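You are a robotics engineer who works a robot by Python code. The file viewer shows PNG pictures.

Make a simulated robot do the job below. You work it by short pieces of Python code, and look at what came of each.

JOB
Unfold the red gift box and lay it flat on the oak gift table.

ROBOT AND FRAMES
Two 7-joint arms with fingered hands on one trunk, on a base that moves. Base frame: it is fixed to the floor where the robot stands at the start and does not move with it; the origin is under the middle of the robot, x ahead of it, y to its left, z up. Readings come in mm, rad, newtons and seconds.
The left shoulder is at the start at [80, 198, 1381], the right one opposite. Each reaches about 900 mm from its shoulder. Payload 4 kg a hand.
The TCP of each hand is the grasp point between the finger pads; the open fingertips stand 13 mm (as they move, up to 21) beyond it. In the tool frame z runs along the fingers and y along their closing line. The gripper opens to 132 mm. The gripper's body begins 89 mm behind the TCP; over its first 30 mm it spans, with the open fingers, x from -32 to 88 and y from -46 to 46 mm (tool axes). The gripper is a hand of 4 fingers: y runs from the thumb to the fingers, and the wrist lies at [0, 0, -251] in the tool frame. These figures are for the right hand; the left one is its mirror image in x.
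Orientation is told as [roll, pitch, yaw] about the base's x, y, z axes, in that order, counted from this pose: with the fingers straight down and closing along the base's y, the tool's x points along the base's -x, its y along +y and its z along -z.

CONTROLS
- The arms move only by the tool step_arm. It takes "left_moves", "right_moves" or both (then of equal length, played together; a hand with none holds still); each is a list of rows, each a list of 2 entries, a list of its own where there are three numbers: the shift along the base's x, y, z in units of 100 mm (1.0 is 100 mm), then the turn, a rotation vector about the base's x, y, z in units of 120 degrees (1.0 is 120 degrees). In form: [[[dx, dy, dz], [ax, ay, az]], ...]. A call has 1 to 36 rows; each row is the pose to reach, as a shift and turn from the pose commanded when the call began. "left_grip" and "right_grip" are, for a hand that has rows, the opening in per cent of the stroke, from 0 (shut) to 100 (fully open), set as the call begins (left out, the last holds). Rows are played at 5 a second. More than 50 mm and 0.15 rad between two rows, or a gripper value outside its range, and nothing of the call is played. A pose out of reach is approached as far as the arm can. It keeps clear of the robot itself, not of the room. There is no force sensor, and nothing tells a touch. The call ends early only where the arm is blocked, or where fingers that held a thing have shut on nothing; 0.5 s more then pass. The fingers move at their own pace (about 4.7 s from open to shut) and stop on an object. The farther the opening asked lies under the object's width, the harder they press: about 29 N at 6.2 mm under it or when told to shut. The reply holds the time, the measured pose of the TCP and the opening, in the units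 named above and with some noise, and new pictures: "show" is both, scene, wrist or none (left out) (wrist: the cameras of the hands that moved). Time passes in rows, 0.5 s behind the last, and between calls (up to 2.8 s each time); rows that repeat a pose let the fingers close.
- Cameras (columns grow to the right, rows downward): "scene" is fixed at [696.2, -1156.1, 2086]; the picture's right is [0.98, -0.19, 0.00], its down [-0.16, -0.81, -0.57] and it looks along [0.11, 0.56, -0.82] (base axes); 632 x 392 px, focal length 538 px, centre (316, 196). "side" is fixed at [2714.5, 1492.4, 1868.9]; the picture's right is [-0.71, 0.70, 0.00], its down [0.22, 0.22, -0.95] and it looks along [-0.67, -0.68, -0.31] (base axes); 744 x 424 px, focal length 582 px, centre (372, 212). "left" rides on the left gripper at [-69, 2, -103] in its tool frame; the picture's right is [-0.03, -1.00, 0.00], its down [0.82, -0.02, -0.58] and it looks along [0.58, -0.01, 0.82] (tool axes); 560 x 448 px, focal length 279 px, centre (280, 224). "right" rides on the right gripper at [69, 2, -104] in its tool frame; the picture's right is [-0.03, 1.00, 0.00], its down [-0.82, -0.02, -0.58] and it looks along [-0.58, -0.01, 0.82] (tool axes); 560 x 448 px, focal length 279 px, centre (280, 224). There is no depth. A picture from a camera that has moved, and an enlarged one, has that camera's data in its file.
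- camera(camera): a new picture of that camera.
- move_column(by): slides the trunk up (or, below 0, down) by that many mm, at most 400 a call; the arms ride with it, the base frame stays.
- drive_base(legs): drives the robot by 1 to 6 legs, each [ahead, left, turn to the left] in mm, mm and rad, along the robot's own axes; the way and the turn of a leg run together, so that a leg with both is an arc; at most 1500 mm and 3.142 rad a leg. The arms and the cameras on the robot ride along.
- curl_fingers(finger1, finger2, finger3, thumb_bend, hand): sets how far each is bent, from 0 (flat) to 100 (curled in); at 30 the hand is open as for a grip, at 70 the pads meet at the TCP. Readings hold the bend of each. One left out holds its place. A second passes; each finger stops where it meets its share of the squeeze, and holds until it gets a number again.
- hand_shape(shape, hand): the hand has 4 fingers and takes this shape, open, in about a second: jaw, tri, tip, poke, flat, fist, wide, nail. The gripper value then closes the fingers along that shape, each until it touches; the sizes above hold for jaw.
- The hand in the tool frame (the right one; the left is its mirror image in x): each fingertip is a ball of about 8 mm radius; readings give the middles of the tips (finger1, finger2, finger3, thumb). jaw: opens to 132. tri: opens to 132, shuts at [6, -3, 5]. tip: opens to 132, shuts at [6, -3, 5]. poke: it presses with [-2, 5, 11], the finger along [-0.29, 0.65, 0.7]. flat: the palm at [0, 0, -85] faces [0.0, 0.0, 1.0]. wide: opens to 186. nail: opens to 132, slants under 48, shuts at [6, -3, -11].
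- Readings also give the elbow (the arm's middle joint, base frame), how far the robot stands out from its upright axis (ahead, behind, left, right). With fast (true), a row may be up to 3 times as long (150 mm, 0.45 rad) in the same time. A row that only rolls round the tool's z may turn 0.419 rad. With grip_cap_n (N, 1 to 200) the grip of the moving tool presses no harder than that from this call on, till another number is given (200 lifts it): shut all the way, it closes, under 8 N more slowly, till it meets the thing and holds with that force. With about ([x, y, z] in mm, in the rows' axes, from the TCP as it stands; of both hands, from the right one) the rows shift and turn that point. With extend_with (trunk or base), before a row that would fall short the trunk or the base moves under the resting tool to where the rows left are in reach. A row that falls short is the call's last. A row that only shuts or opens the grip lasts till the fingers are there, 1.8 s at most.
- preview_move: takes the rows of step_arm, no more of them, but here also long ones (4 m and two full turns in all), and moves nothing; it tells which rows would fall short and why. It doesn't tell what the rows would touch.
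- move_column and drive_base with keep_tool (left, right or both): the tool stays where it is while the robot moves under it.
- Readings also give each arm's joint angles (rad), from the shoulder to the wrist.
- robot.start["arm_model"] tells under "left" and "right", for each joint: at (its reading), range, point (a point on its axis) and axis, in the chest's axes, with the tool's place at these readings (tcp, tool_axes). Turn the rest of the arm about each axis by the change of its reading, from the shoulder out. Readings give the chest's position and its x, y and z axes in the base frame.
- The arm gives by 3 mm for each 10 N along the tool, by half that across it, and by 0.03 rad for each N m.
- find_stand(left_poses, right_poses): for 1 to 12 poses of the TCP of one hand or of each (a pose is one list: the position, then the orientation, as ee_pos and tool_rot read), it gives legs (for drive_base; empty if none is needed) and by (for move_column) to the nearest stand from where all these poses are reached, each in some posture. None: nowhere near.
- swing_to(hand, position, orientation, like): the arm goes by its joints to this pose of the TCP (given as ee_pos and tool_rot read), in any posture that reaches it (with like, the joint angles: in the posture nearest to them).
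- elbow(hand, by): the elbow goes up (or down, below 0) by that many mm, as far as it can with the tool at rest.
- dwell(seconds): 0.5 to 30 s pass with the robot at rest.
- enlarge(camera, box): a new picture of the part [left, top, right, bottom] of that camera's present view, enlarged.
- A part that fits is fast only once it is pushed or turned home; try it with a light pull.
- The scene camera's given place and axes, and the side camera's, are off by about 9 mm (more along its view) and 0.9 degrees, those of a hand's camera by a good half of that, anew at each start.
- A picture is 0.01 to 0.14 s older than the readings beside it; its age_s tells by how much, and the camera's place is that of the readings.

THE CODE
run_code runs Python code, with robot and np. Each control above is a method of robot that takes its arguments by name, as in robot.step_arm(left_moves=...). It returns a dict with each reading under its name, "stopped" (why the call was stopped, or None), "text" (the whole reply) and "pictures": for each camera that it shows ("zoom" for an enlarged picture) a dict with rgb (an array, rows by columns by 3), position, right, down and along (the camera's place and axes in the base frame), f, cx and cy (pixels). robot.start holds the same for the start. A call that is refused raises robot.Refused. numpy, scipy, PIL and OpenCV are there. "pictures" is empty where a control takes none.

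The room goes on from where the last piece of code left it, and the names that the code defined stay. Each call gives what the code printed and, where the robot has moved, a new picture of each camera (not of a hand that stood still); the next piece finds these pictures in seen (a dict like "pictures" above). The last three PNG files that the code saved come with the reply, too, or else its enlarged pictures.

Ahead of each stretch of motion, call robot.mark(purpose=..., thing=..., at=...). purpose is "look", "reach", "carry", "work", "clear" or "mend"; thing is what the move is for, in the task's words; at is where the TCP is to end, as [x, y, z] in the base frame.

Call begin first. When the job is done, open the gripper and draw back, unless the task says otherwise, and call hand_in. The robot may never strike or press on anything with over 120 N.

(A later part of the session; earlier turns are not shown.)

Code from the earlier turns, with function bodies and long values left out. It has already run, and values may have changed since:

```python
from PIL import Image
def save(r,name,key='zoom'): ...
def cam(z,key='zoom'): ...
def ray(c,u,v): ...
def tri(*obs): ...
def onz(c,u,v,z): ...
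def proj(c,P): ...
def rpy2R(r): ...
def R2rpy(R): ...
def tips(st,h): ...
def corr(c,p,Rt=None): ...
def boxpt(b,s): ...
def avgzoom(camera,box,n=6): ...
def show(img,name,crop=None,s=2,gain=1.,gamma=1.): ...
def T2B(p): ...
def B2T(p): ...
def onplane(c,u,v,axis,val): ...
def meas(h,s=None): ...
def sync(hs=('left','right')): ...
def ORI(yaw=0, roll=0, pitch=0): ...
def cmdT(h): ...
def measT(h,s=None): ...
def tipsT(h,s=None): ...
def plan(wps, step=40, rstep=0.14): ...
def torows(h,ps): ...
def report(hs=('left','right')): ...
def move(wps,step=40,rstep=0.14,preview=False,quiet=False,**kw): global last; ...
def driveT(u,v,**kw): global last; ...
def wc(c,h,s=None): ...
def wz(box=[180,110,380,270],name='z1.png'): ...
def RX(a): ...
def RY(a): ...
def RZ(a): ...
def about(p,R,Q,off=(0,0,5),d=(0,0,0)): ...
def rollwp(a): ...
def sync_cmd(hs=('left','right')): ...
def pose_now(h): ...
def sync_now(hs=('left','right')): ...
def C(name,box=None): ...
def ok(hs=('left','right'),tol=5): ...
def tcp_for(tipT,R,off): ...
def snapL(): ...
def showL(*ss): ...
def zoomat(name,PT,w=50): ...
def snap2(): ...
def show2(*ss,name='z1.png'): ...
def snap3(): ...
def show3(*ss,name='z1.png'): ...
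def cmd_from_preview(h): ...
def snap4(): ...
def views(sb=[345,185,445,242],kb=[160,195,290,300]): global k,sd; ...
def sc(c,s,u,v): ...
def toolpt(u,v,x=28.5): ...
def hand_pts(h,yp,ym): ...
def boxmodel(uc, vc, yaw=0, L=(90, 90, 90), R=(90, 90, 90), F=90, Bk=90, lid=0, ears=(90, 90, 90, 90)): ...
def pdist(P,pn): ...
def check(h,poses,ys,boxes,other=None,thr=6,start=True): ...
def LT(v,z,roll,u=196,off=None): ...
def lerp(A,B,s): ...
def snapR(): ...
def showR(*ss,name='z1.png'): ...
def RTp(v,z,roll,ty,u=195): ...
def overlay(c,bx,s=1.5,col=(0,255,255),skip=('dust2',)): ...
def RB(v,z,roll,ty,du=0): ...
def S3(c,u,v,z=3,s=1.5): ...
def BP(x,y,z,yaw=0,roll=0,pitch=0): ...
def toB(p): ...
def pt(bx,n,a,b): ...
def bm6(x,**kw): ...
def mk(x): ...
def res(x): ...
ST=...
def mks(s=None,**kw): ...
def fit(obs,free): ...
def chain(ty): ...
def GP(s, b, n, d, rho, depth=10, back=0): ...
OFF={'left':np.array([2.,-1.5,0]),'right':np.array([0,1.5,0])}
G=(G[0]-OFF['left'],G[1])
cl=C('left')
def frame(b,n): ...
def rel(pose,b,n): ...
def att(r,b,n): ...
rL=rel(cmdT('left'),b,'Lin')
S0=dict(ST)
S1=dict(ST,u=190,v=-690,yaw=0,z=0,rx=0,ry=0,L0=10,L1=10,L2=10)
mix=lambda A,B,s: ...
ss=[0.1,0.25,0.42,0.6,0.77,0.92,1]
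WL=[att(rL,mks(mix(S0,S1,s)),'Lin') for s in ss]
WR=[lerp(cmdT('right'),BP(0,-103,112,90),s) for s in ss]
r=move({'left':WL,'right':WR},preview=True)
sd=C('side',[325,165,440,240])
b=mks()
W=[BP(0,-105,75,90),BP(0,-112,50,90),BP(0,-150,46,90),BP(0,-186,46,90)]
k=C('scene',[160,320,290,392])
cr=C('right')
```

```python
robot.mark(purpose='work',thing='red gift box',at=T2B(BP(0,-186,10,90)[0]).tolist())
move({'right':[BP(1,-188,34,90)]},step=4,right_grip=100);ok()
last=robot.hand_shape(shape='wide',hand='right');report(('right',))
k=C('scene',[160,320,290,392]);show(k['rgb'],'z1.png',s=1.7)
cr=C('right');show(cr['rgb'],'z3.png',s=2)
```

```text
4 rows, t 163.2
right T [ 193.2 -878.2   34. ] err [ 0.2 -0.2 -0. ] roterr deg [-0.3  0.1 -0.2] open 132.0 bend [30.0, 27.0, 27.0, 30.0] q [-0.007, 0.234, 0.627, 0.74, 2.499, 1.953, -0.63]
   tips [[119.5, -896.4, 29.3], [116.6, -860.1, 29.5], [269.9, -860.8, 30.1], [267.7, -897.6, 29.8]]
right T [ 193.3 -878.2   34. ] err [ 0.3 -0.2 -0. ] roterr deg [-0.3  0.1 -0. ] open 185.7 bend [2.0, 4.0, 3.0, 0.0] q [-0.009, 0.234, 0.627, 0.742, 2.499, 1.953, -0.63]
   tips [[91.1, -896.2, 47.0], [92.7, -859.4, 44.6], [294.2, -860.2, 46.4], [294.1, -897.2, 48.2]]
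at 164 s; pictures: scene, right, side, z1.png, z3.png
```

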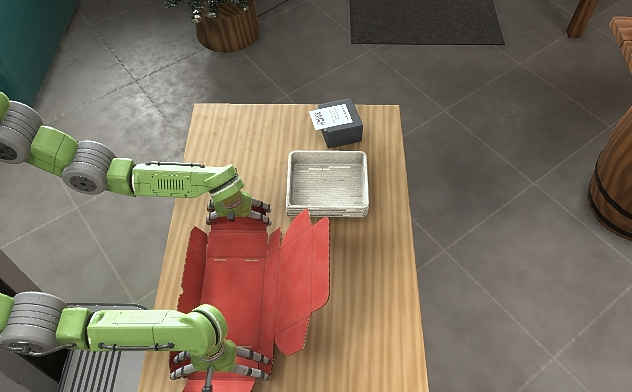

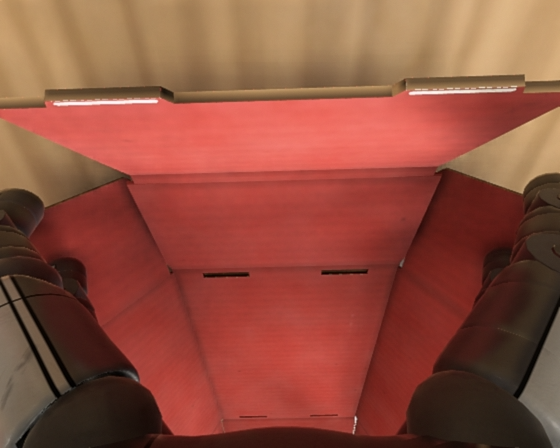

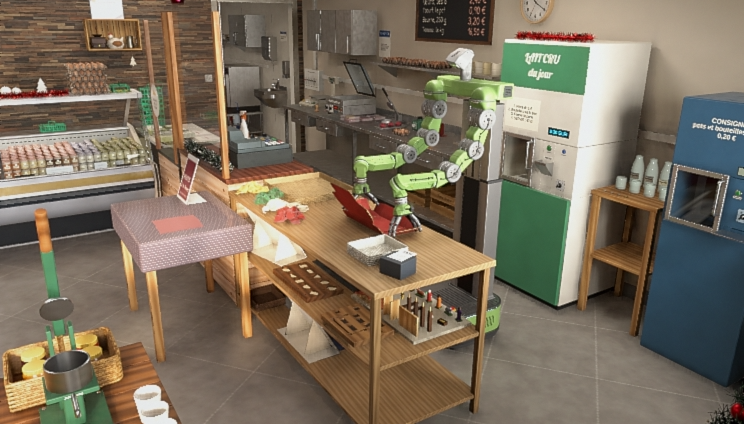

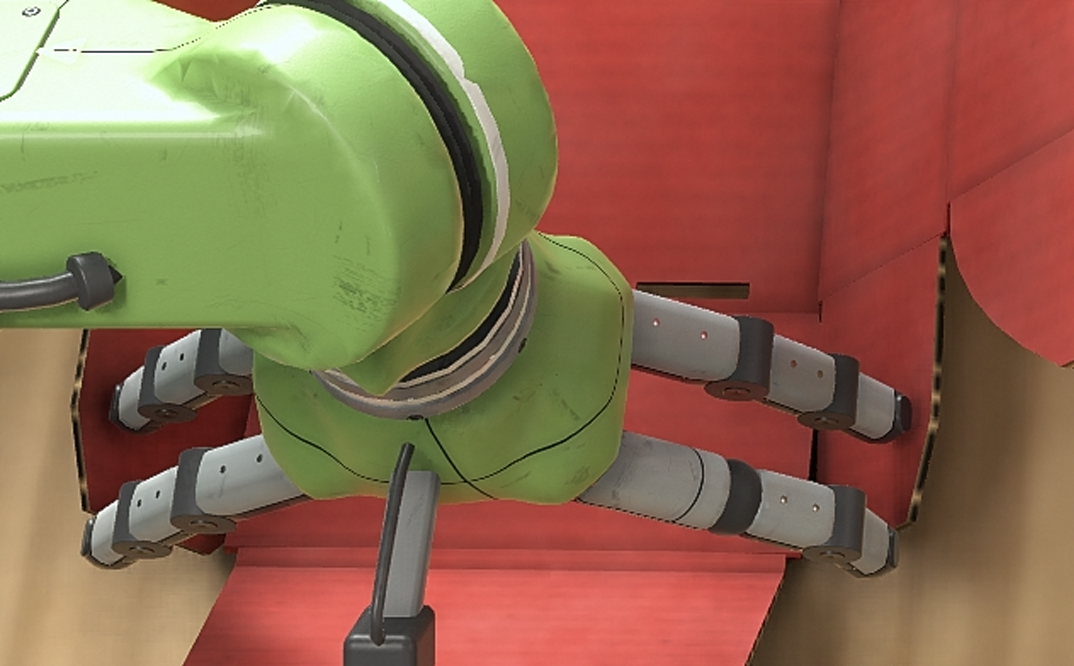

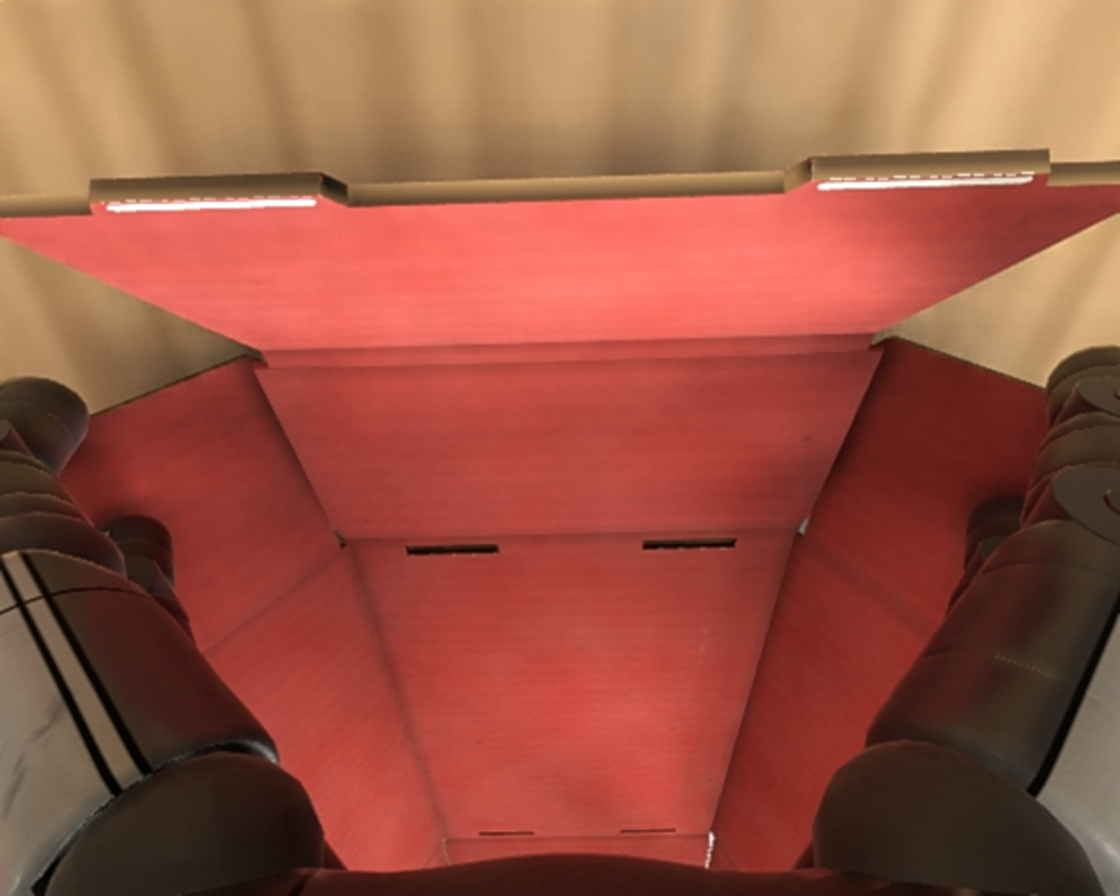

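```python
move({'right':[BP(2,-186,14,90)]},step=5);ok()
k=C('scene',[150,190,350,392]);show(k['rgb'],'z1.png',s=2)
sd=C('side',[315,165,430,240]);show(sd['rgb'],'z2.png',s=1.7)
cr=C('right');show(cr['rgb'],'z3.png',s=2,gamma=0.8)
```

```text
5 rows, t 165.8
right T [ 195.9 -875.3   16.4] err [1.9 0.7 2.4] roterr deg [ 0.   0.1 -0. ] open 185.6 bend [1.0, 2.0, 3.0, 0.0] q [-0.01, 0.278, 0.557, 0.712, 2.543, 1.874, -0.588]
   tips [[93.2, -892.9, 28.6], [93.1, -857.8, 29.4], [296.8, -857.4, 28.9], [296.7, -894.4, 30.5]]
at 166 s; pictures: scene, right, side, z1.png, z2.png, z3.png
```

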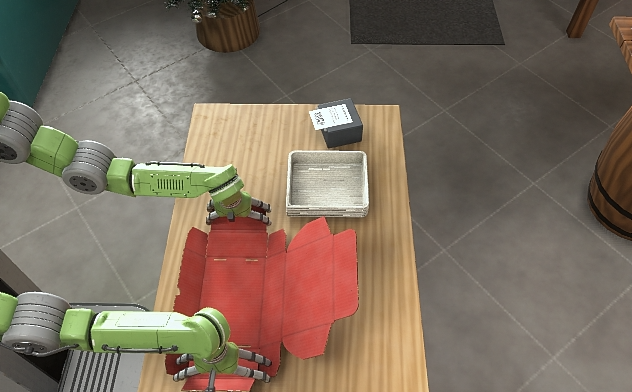

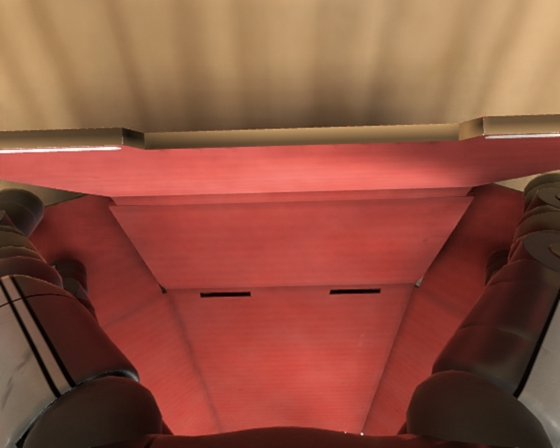

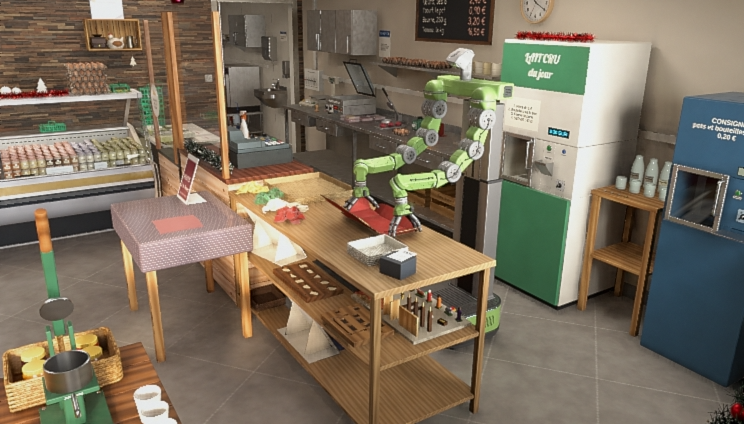

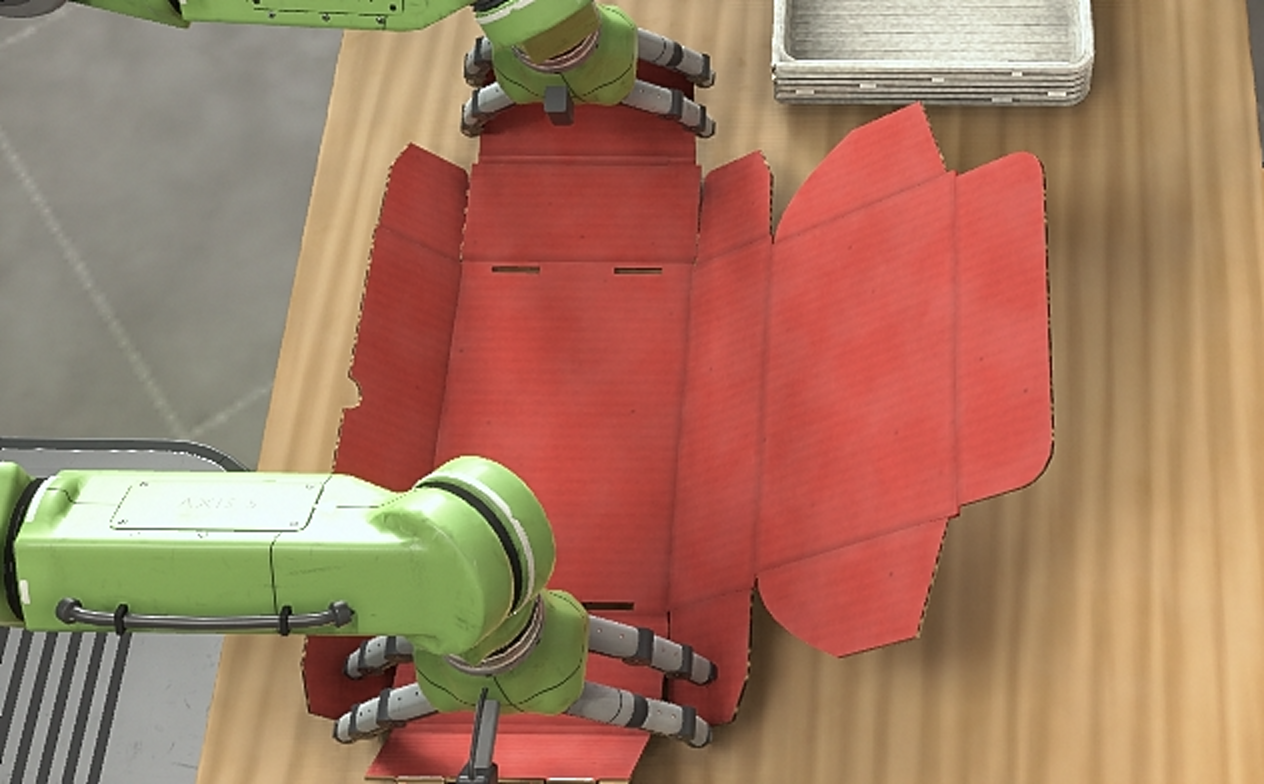

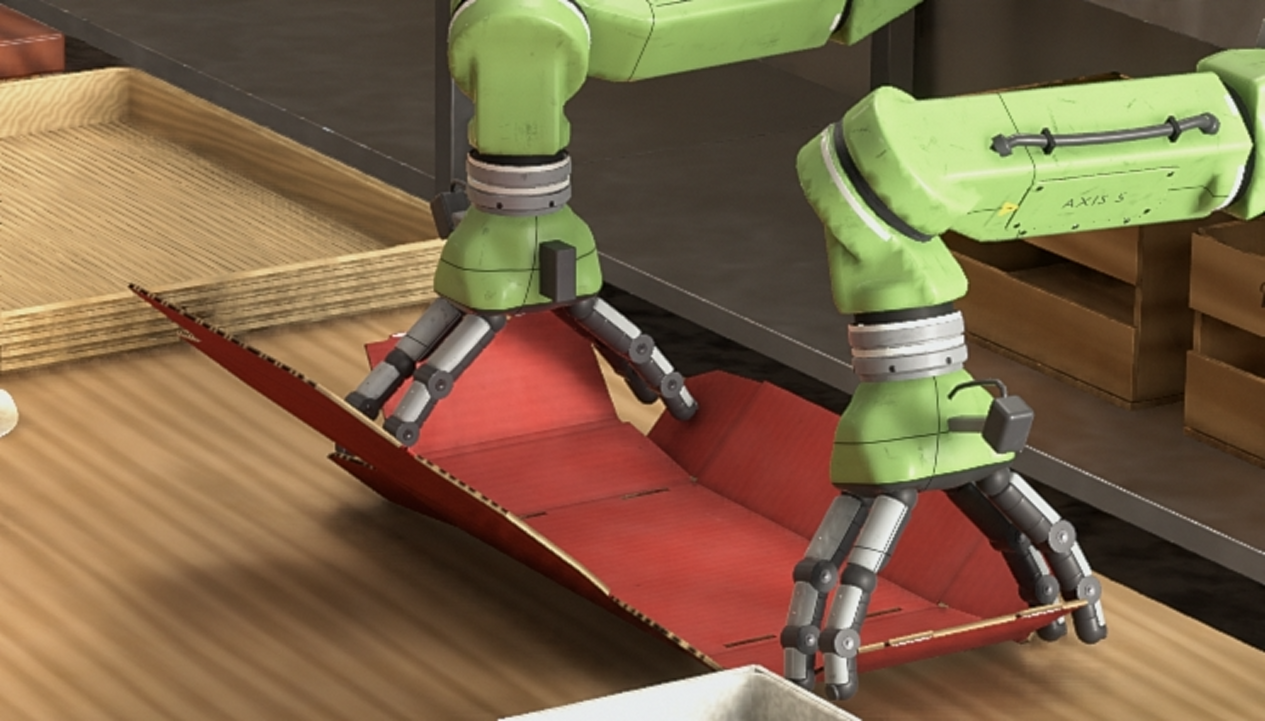

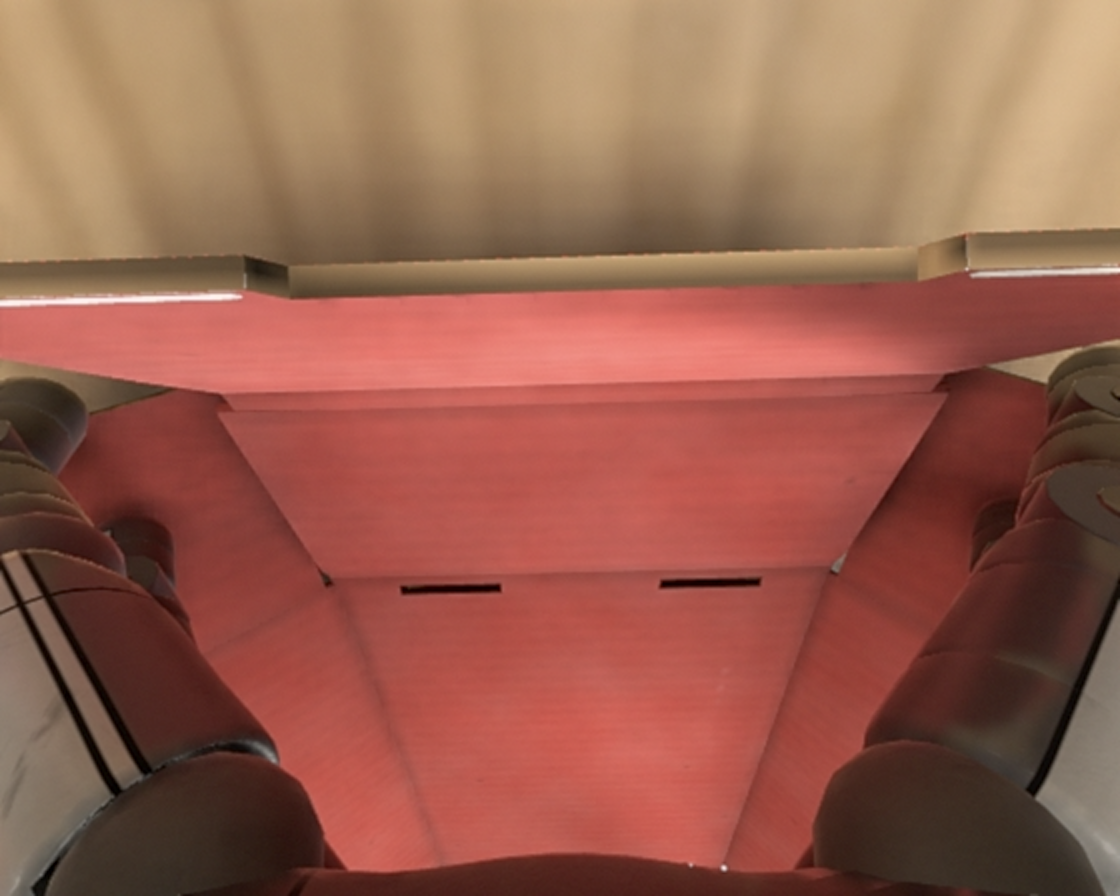

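```python
W=[BP(1,-185,-3,90)]
r=move({'right':W},step=4,preview=True);assert r['text'].startswith('every row')
robot.mark(purpose='work',thing='red gift box',at=T2B(W[-1][0]).tolist())
move({'right':W},step=4);ok()
k=C('scene',[150,190,390,392]);show(k['rgb'],'z1.png',s=2)
sd=C('side',[300,170,430,250]);show(sd['rgb'],'z2.png',s=1.7)
```

```text
5 rows every row is in reach
right fingertips at the last pose, as now bent (base frame): [[450.0, -740.0, 834.0], [458.0, -704.0, 834.0], [657.0, -747.0, 833.0], [649.0, -783.0, 835.0]]
5 rows, t 167.2
right T [ 195.6 -874.8    1.4] err [2.6 0.2 4.4] roterr deg [ 0.1  0.4 -0. ] open 185.6 bend [1.0, 1.0, 4.0, 0.0] q [-0.009, 0.307, 0.506, 0.688, 2.573, 1.82, -0.562]
   tips [[92.9, -892.5, 14.1], [92.9, -857.4, 15.0], [296.6, -856.9, 13.3], [296.4, -893.9, 14.8]]
Traceback (most recent call last):
  File "code101", line 4, in <module>
    move({'right':W},step=4);ok()
                             ~~^^
  File "code24", line 4, in ok
    if last['stopped'] or np.linalg.norm(measT(h)[0]-cmdT(h)[0])>tol: raise RuntimeError('off track '+h)
                                                                      ^^^^^^^^^^^^^^^^^^^^^^^^^^^^^^^^^^
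RuntimeError: off track right
at 167 s; pictures: scene, right, side
```

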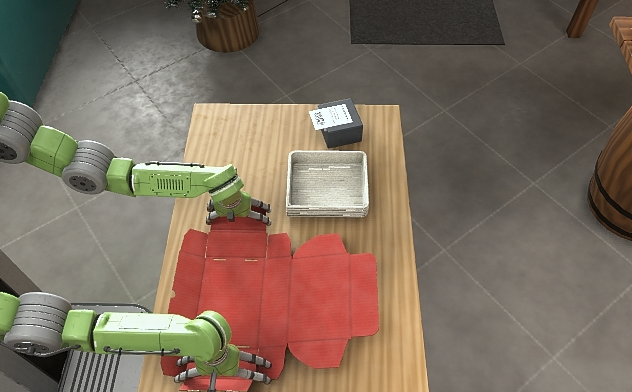

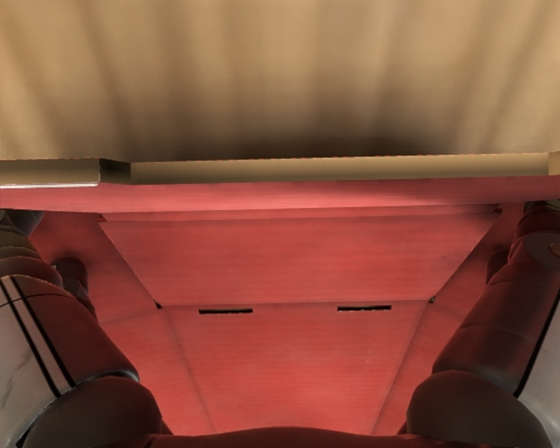

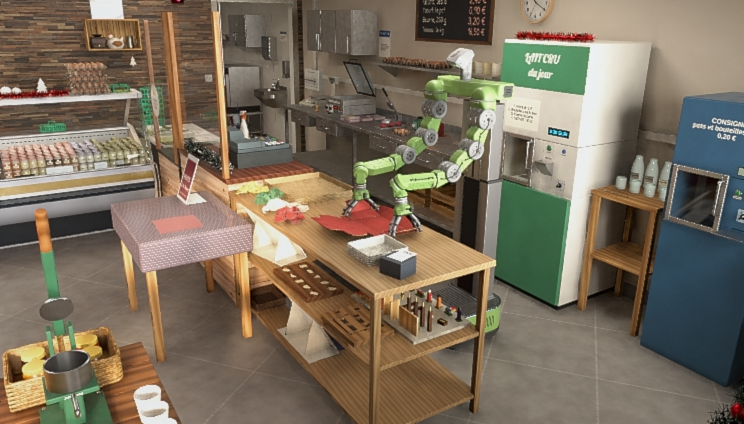

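```python
k=C('scene',[150,190,390,392]);show(k['rgb'],'z1.png',s=2)
sd=C('side',[300,170,430,250]);show(sd['rgb'],'z2.png',s=1.7)
p,R=pose_now('right');print(B2T(p))
```

```text
[ 196.3 -875.5    0.6]
at 167 s; pictures: z1.png, z2.png
```

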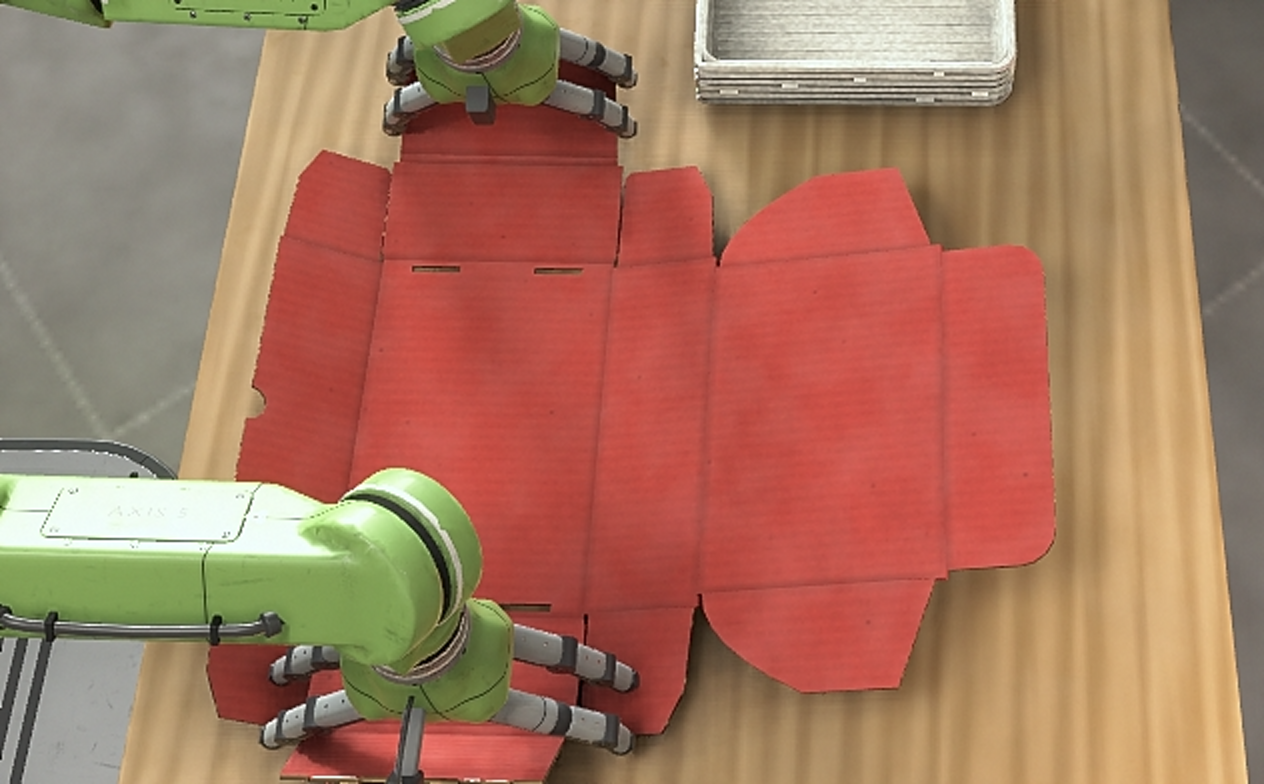

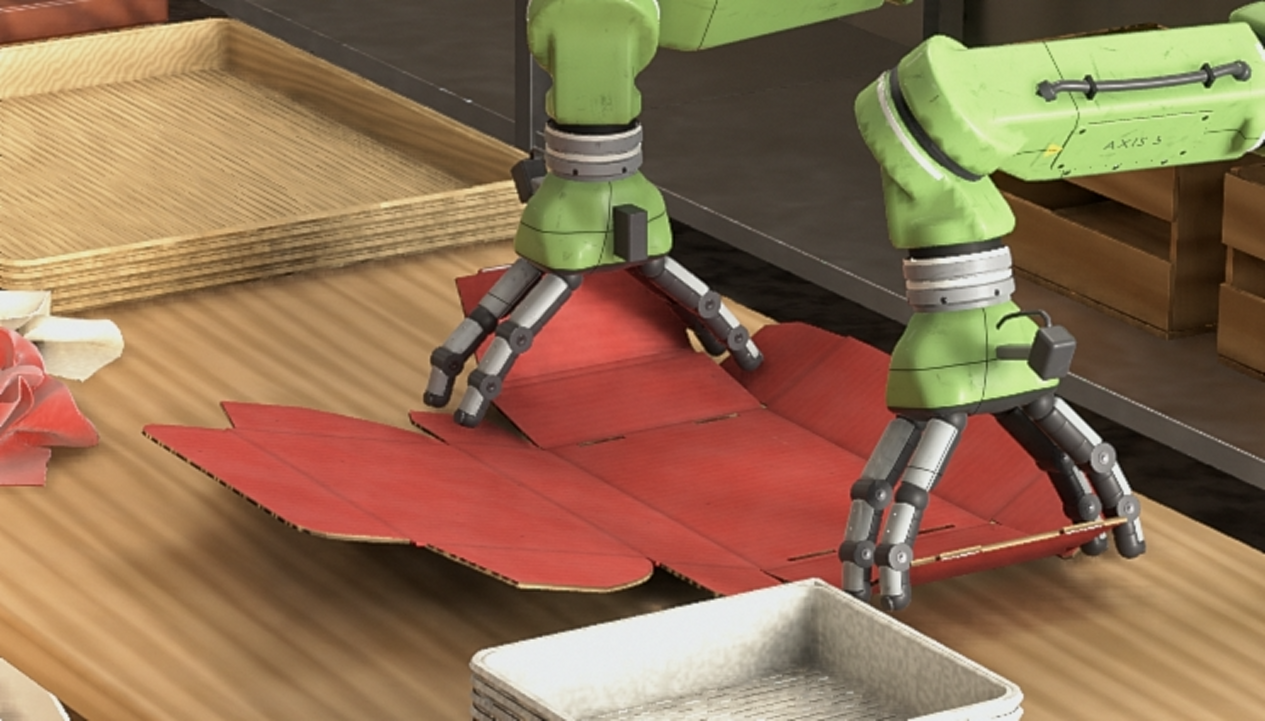

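```python
ST.update(F=50,Bk=25,lid=-3,eFR=15,eBR=15,R0=12,R1=20,R2=21);b=mks()
G=GP(-1,b,'Rin',40,38,depth=13)
W=[BP(1,-186,22,90,-4),BP(0,-200,42,90,-18),(G[0]+np.array([0,3,4]),G[1])]
check('right',W,(102,102),b,('left',cmdT('left'),(82,82)),thr=8)
robot.mark(purpose='reach',thing='red gift box',at=T2B(G[0]).tolist())
move({'right':W[:2]+[G]},step=[14,15,15],rstep=0.12);ok()
k=C('scene',[150,190,390,392]);Image.fromarray(overlay(k,b,2)).save('z1.png')
sd=C('side',[300,170,430,250]);show(sd['rgb'],'z2.png',s=1.7)
cr=C('right');Image.fromarray(overlay(cr,b,2,skip=('dust2','dust','lid','Lin','Lout','Lstrip','earFL','earBL','F','B','base'))).save('z3.png')
```

```text
seg 0 [ 193. -876.   22.] Mdist-Rin 5, Mdist-earBR -9, Mdist-table 8, Mmid-Rin 1, Mmid-earBR 4, Mtip-earBR -9, Mtip-table 4, Pdist-Rin 3, Pdist-earFR -9, Pdist-table 8, Pmid-Rin -1, Pmid-earFR -5, Ptip-earFR 0, Ptip-table 4
 seg 1 [ 192. -890.   42.] Mdist-earBR 2, Mtip-earBR -3, Pdist-earFR -9, Ptip-earFR -5
 seg 2 [ 192. -917.   46.] Mdist-earBR 7, Mtip-earBR 3, Pdist-earFR -9, Pmid-earFR 6, Ptip-earFR -4
8 rows, t 169.2
right T [ 192.3 -919.3   42.6] err [0.3 1.2 0.7] roterr deg [ 0.   0.1 -0.1] open 185.7 bend [1.0, 2.0, 3.0, 0.0] q [-0.229, 0.36, 0.506, 0.562, 1.866, 1.944, -0.365]
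   tips [[89.6, -925.6, 63.2], [90.0, -897.6, 41.2], [293.2, -897.6, 41.3], [293.1, -925.8, 65.3]]
at 169 s; pictures: scene, right, side, z1.png, z2.png, z3.png
```

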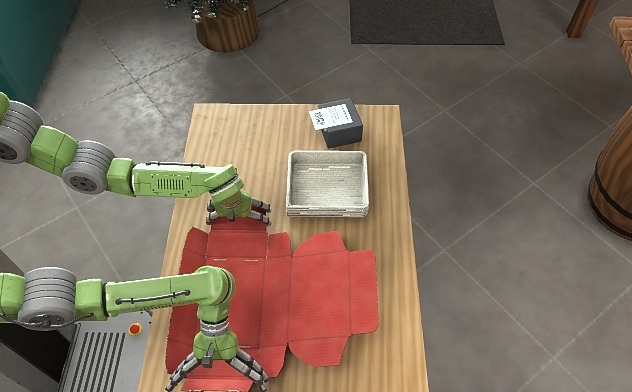

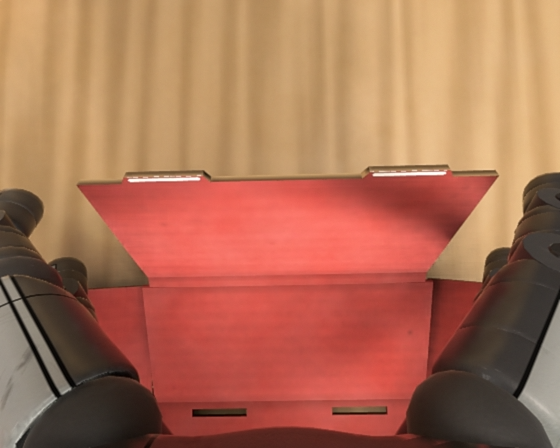

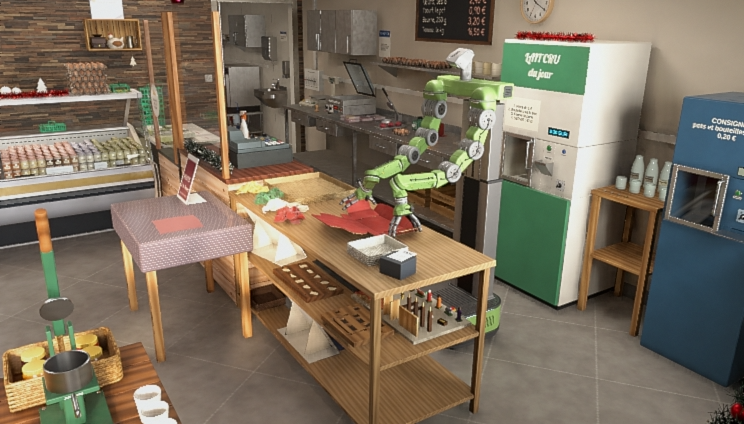

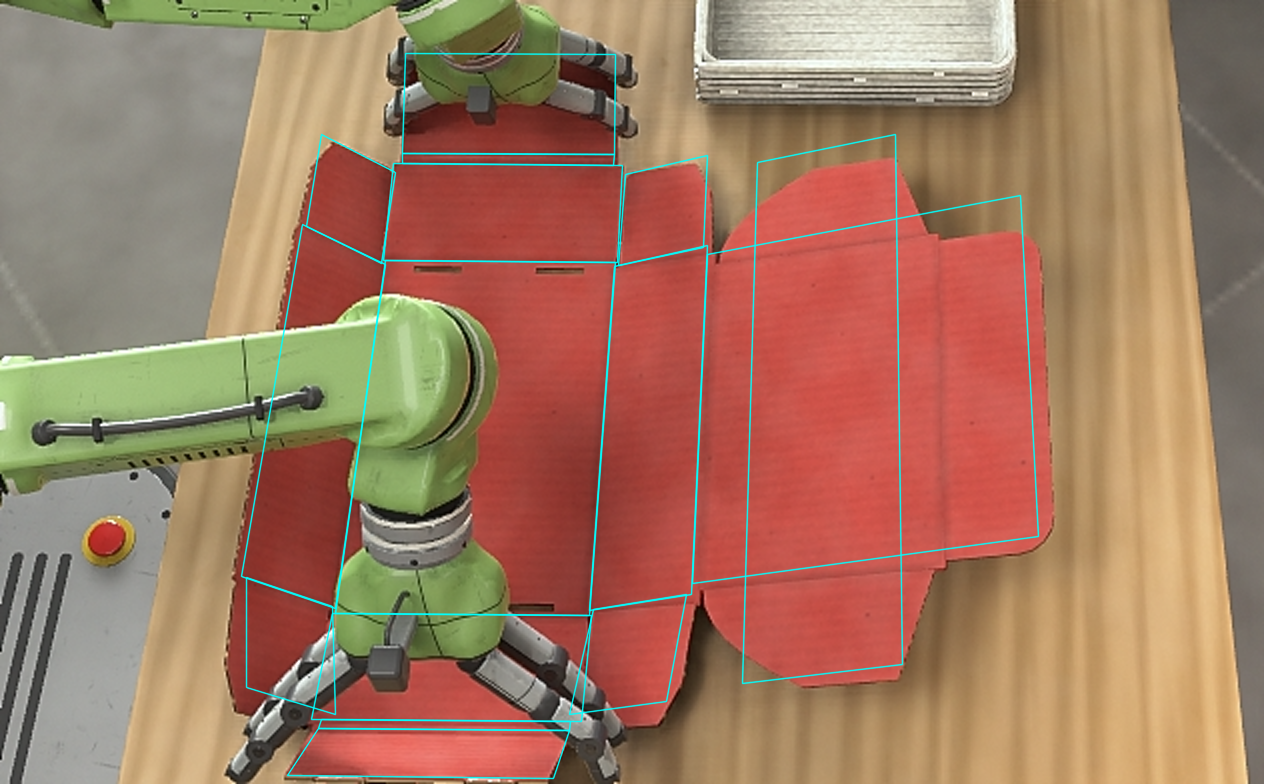

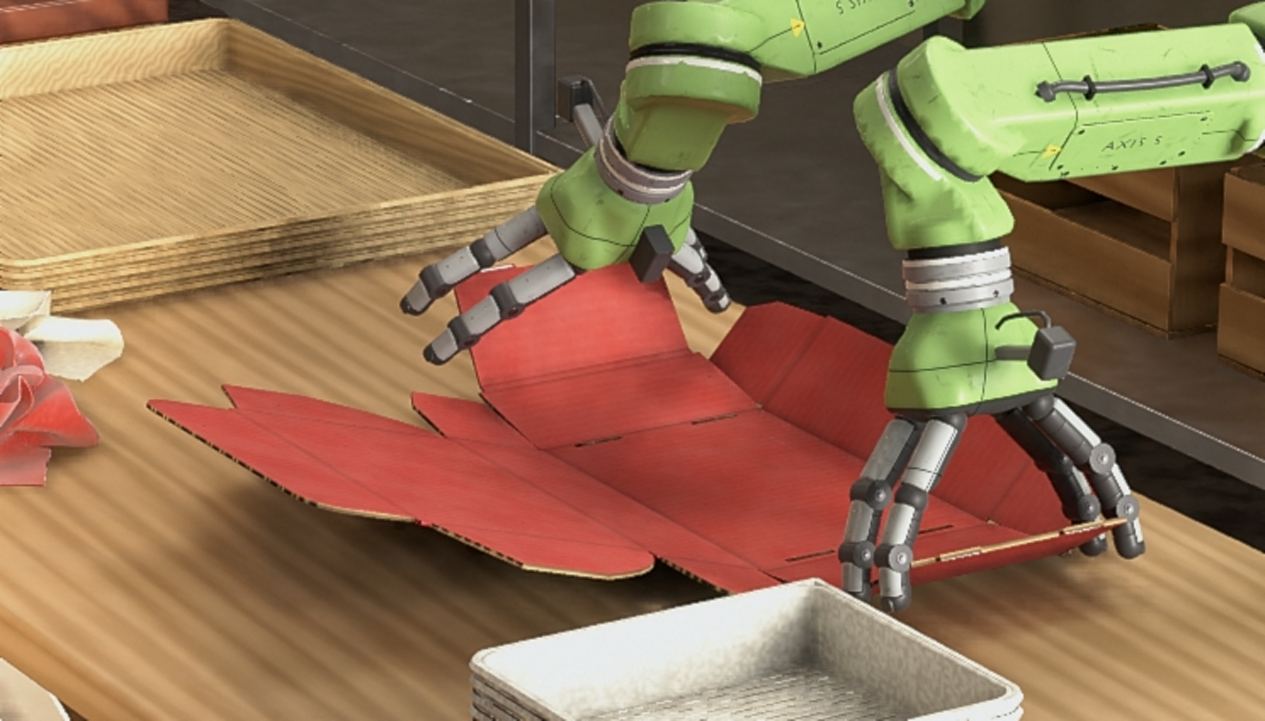

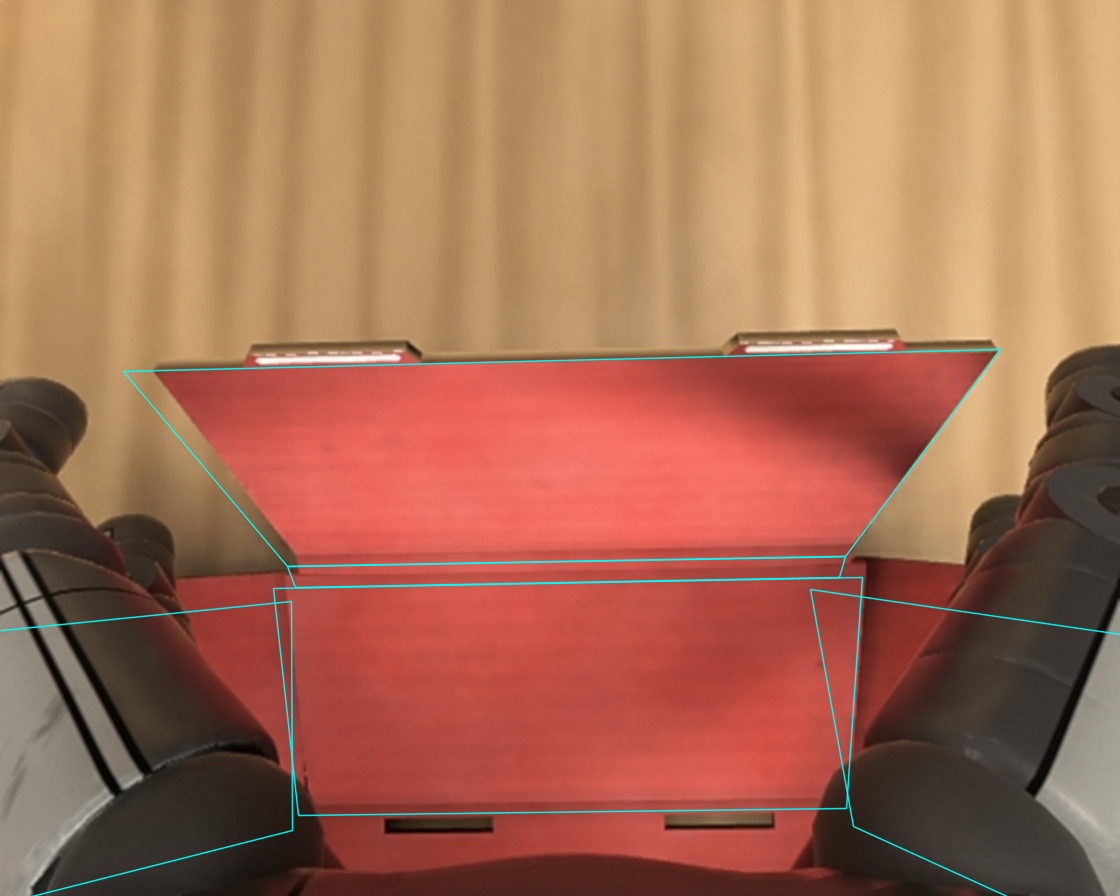

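```python
G2=(G[0]+np.array([0,-1.5,-1.5]),G[1])
move({'right':[G2]},right_grip=55,grip_cap_n=15)
k=C('scene',[150,190,390,392]);show(k['rgb'],'z1.png',s=2)
sd=C('side',[300,170,430,250]);show(sd['rgb'],'z2.png',s=1.7)
cr=C('right');show(cr['rgb'],'z3.png',s=2)
```

```text
1 rows, t 169.8
right T [ 192.3 -922.2   41.6] err [ 0.3 -0.2  1.2] roterr deg [ 0. -0. -0.] open 158.5 bend [17.0, 16.0, 18.0, 11.0] q [-0.225, 0.358, 0.503, 0.564, 1.868, 1.937, -0.361]
   tips [[104.6, -934.3, 56.5], [103.4, -905.7, 33.7], [279.4, -905.9, 32.7], [279.8, -935.6, 55.5]]
at 170 s; pictures: scene, right, side, z1.png, z2.png, z3.png
```

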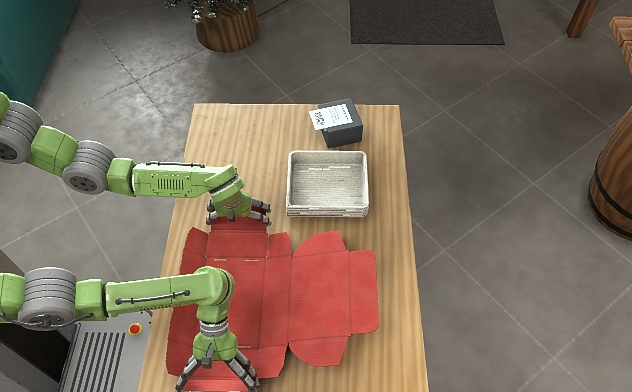

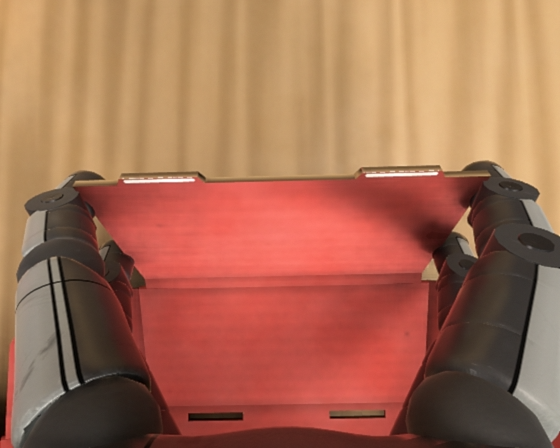

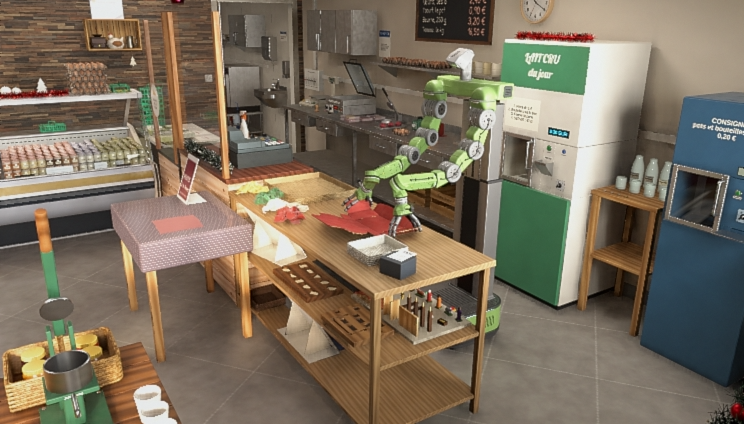

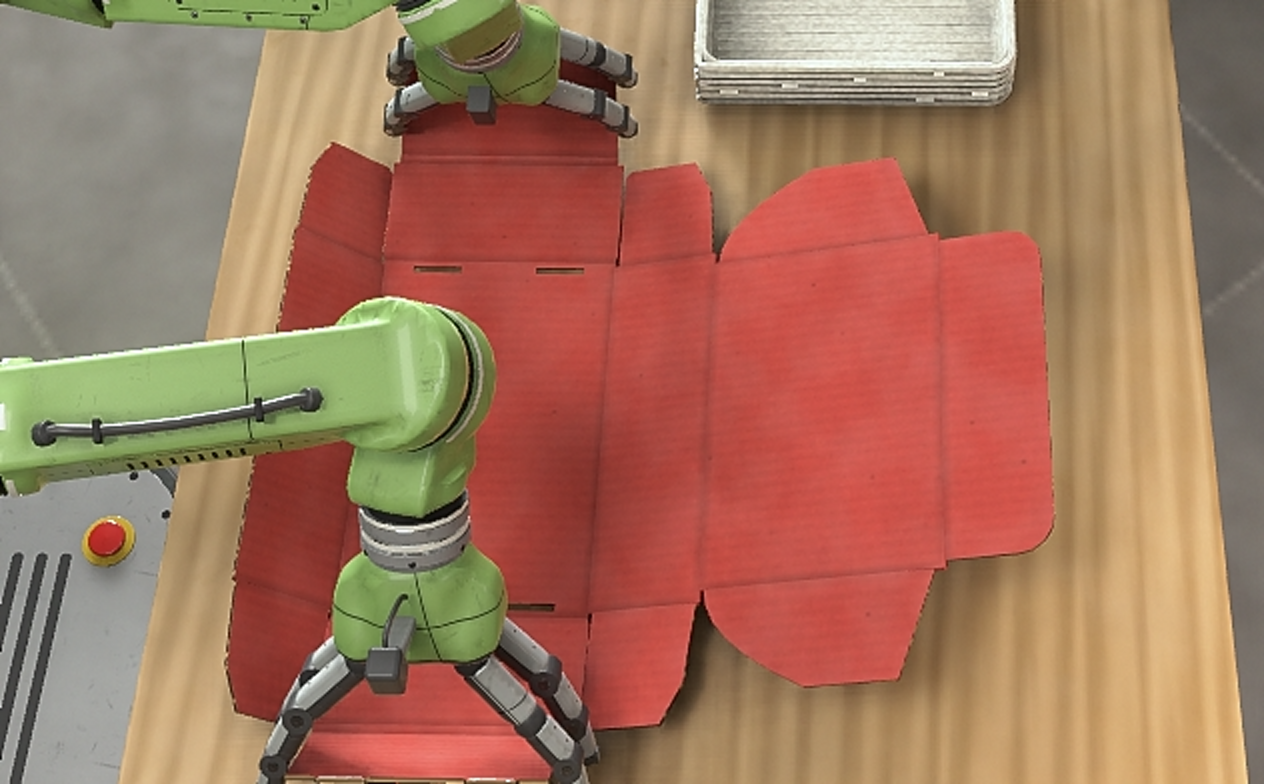

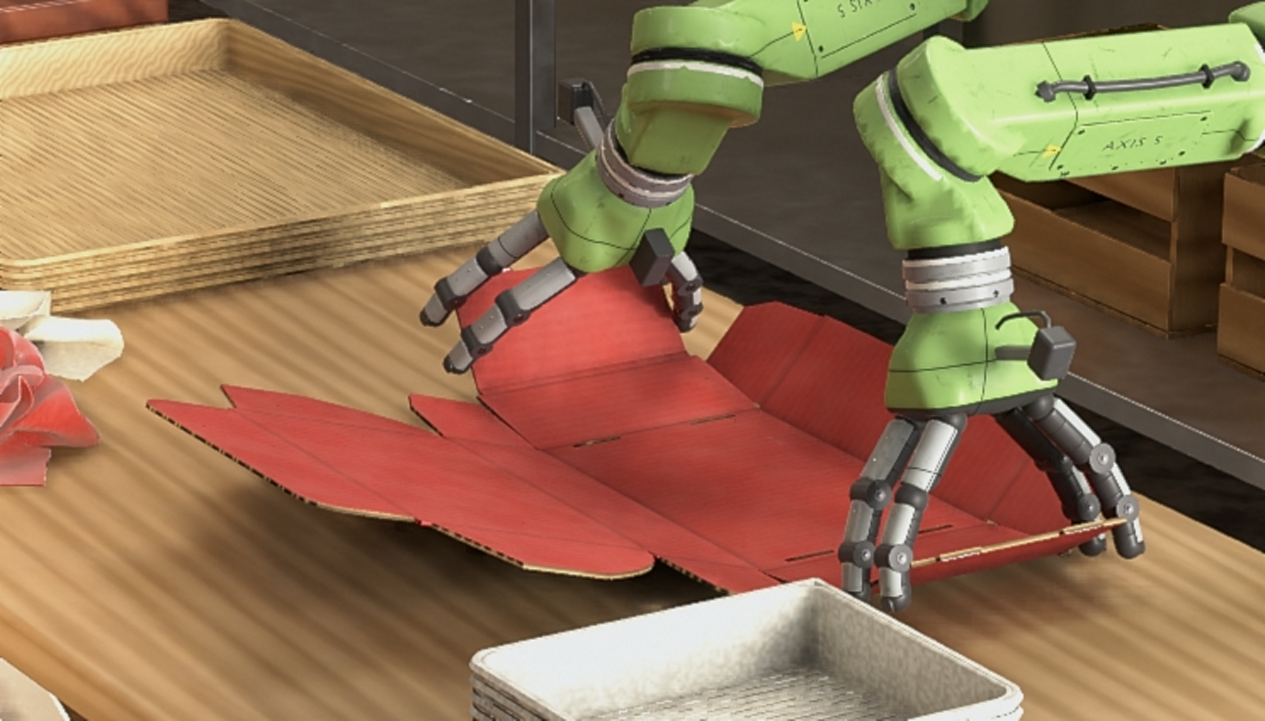

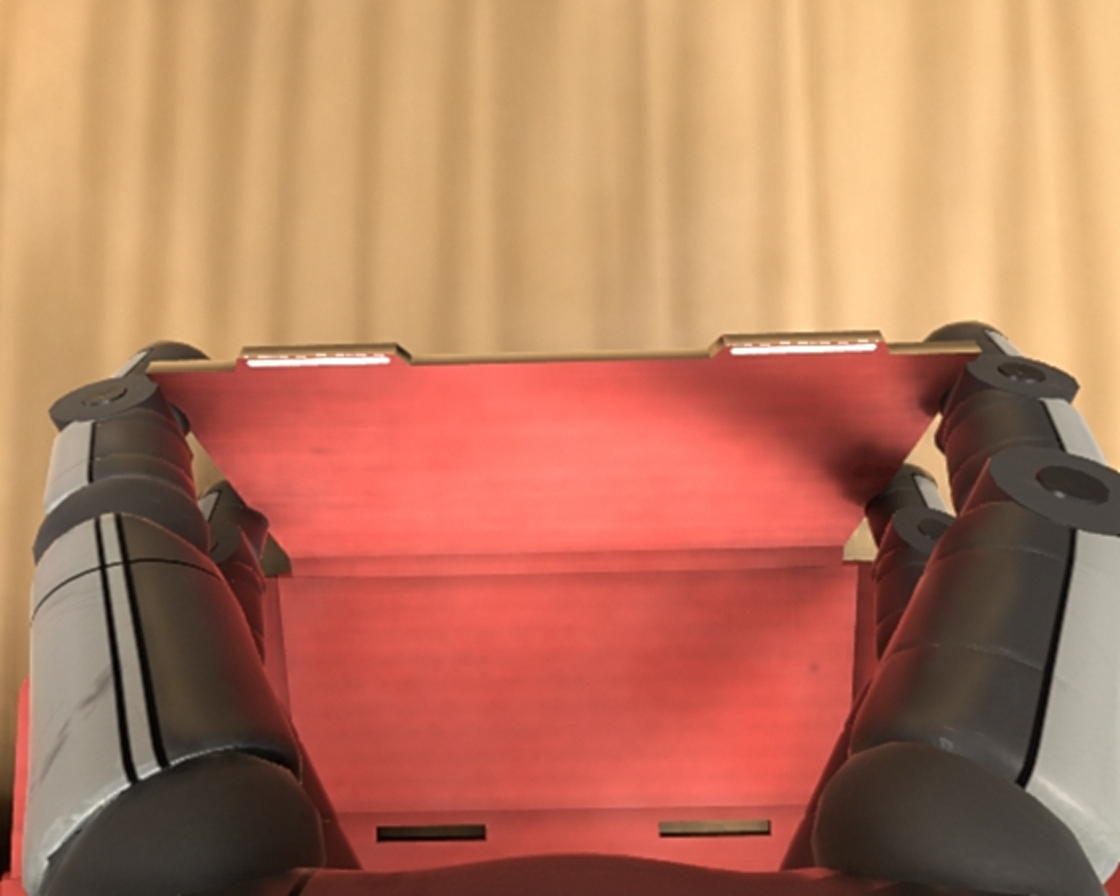

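```python
cl=C('left');show(cl['rgb'],'z3.png',s=2,gamma=0.8)
obs=[(k,2,'base',1,1,614,264),(k,2,'base',0,1,384,262),(k,2,'base',1,0,586,616),(k,2,'Lout',0,1,395,164),(k,2,'Lout',1,1,623,167),(k,2,'F',0,1,233,581),(k,2,'F',1,1,296,228),(k,2,'B',1,1,714,253),(k,2,'B',0,1,697,603),
(k,2,'earFL',0.8,1,332,142),(k,2,'earBL',0.8,1,696,163),(k,2,'earFR',0.8,1,236,712),(k,2,'earBR',0.8,1,661,726),(k,2,'earFL',0,1,391,169),(k,2,'earBL',0,1,627,173),
(sd,1.7,'F',0,1,827,315),(sd,1.7,'base',1,0,537,449),(sd,1.7,'base',0,0,755,407),(sd,1.7,'base',0,1,989,521),(sd,1.7,'Rout',0,1,697,355),(sd,1.7,'Rout',1,1,477,398),(sd,1.7,'B',0,1,441,434),(sd,1.7,'B',1,1,656,558),(sd,1.7,'earBR',0.8,1,411,395),(sd,1.7,'earFR',0.8,1,744,307),(sd,1.7,'earFR',0,1,706,361),(sd,1.7,'Lin',0,1,1126,522),(sd,1.7,'Lin',1,1,912,562),
(cr,2,'Rin',1,1,146,371),(cr,2,'Rin',0,1,981,350),(cr,2,'Rin',1,0,286,560),(cr,2,'Rin',0,0,844,545),(cr,2,'Rout',1,1,278,577),(cr,2,'Rout',0,1,858,561)]
fit(obs,['u','v','yaw','z','rx','L0','L2','R0','R1','R2','F','Bk','eFL','eBL','eFR','eBR'])
for nm,a,c in (('lid corner L',(937,234),(424,523)),('flap L',(893,158),(523,566)),('flap R',(899,680),(222,385))):
    x,e=tri(sc(k,2,*a),sc(sd,1.7,*c));print(nm,B2T(x),e)
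b=mks();Image.fromarray(overlay(k,b,2)).save('z1.png');Image.fromarray(overlay(sd,b,1.7)).save('z2.png')
Image.fromarray(overlay(cl,b,2,skip=('dust2','dust','lid','Rin','Rout','Rstrip','earFR','earBR','F','B','base'))).save('z3.png')
```

```text
{'u': 192.3, 'v': -692.5, 'yaw': -0.1, 'z': 2.2, 'rx': 0.3, 'L0': 8.6, 'L2': 6.0, 'R0': 8.7, 'R1': 8.1, 'R2': 37.5, 'F': 45.3, 'Bk': 15.9, 'eFL': 0.2, 'eBL': 1.9, 'eFR': 0.0, 'eBR': 5.5} max 6.4 at ('earFR', 0, 1, 706, 361) std 1.7
lid corner L [ 487.3 -579.7   66.9] [0.3, 0.3]
flap L [ 460.5 -516.6   57. ] [0.9, 0.9]
flap R [ 459.2 -869.1   59.4] [0.1, 0.1]
at 170 s; pictures: z1.png, z2.png, z3.png
```

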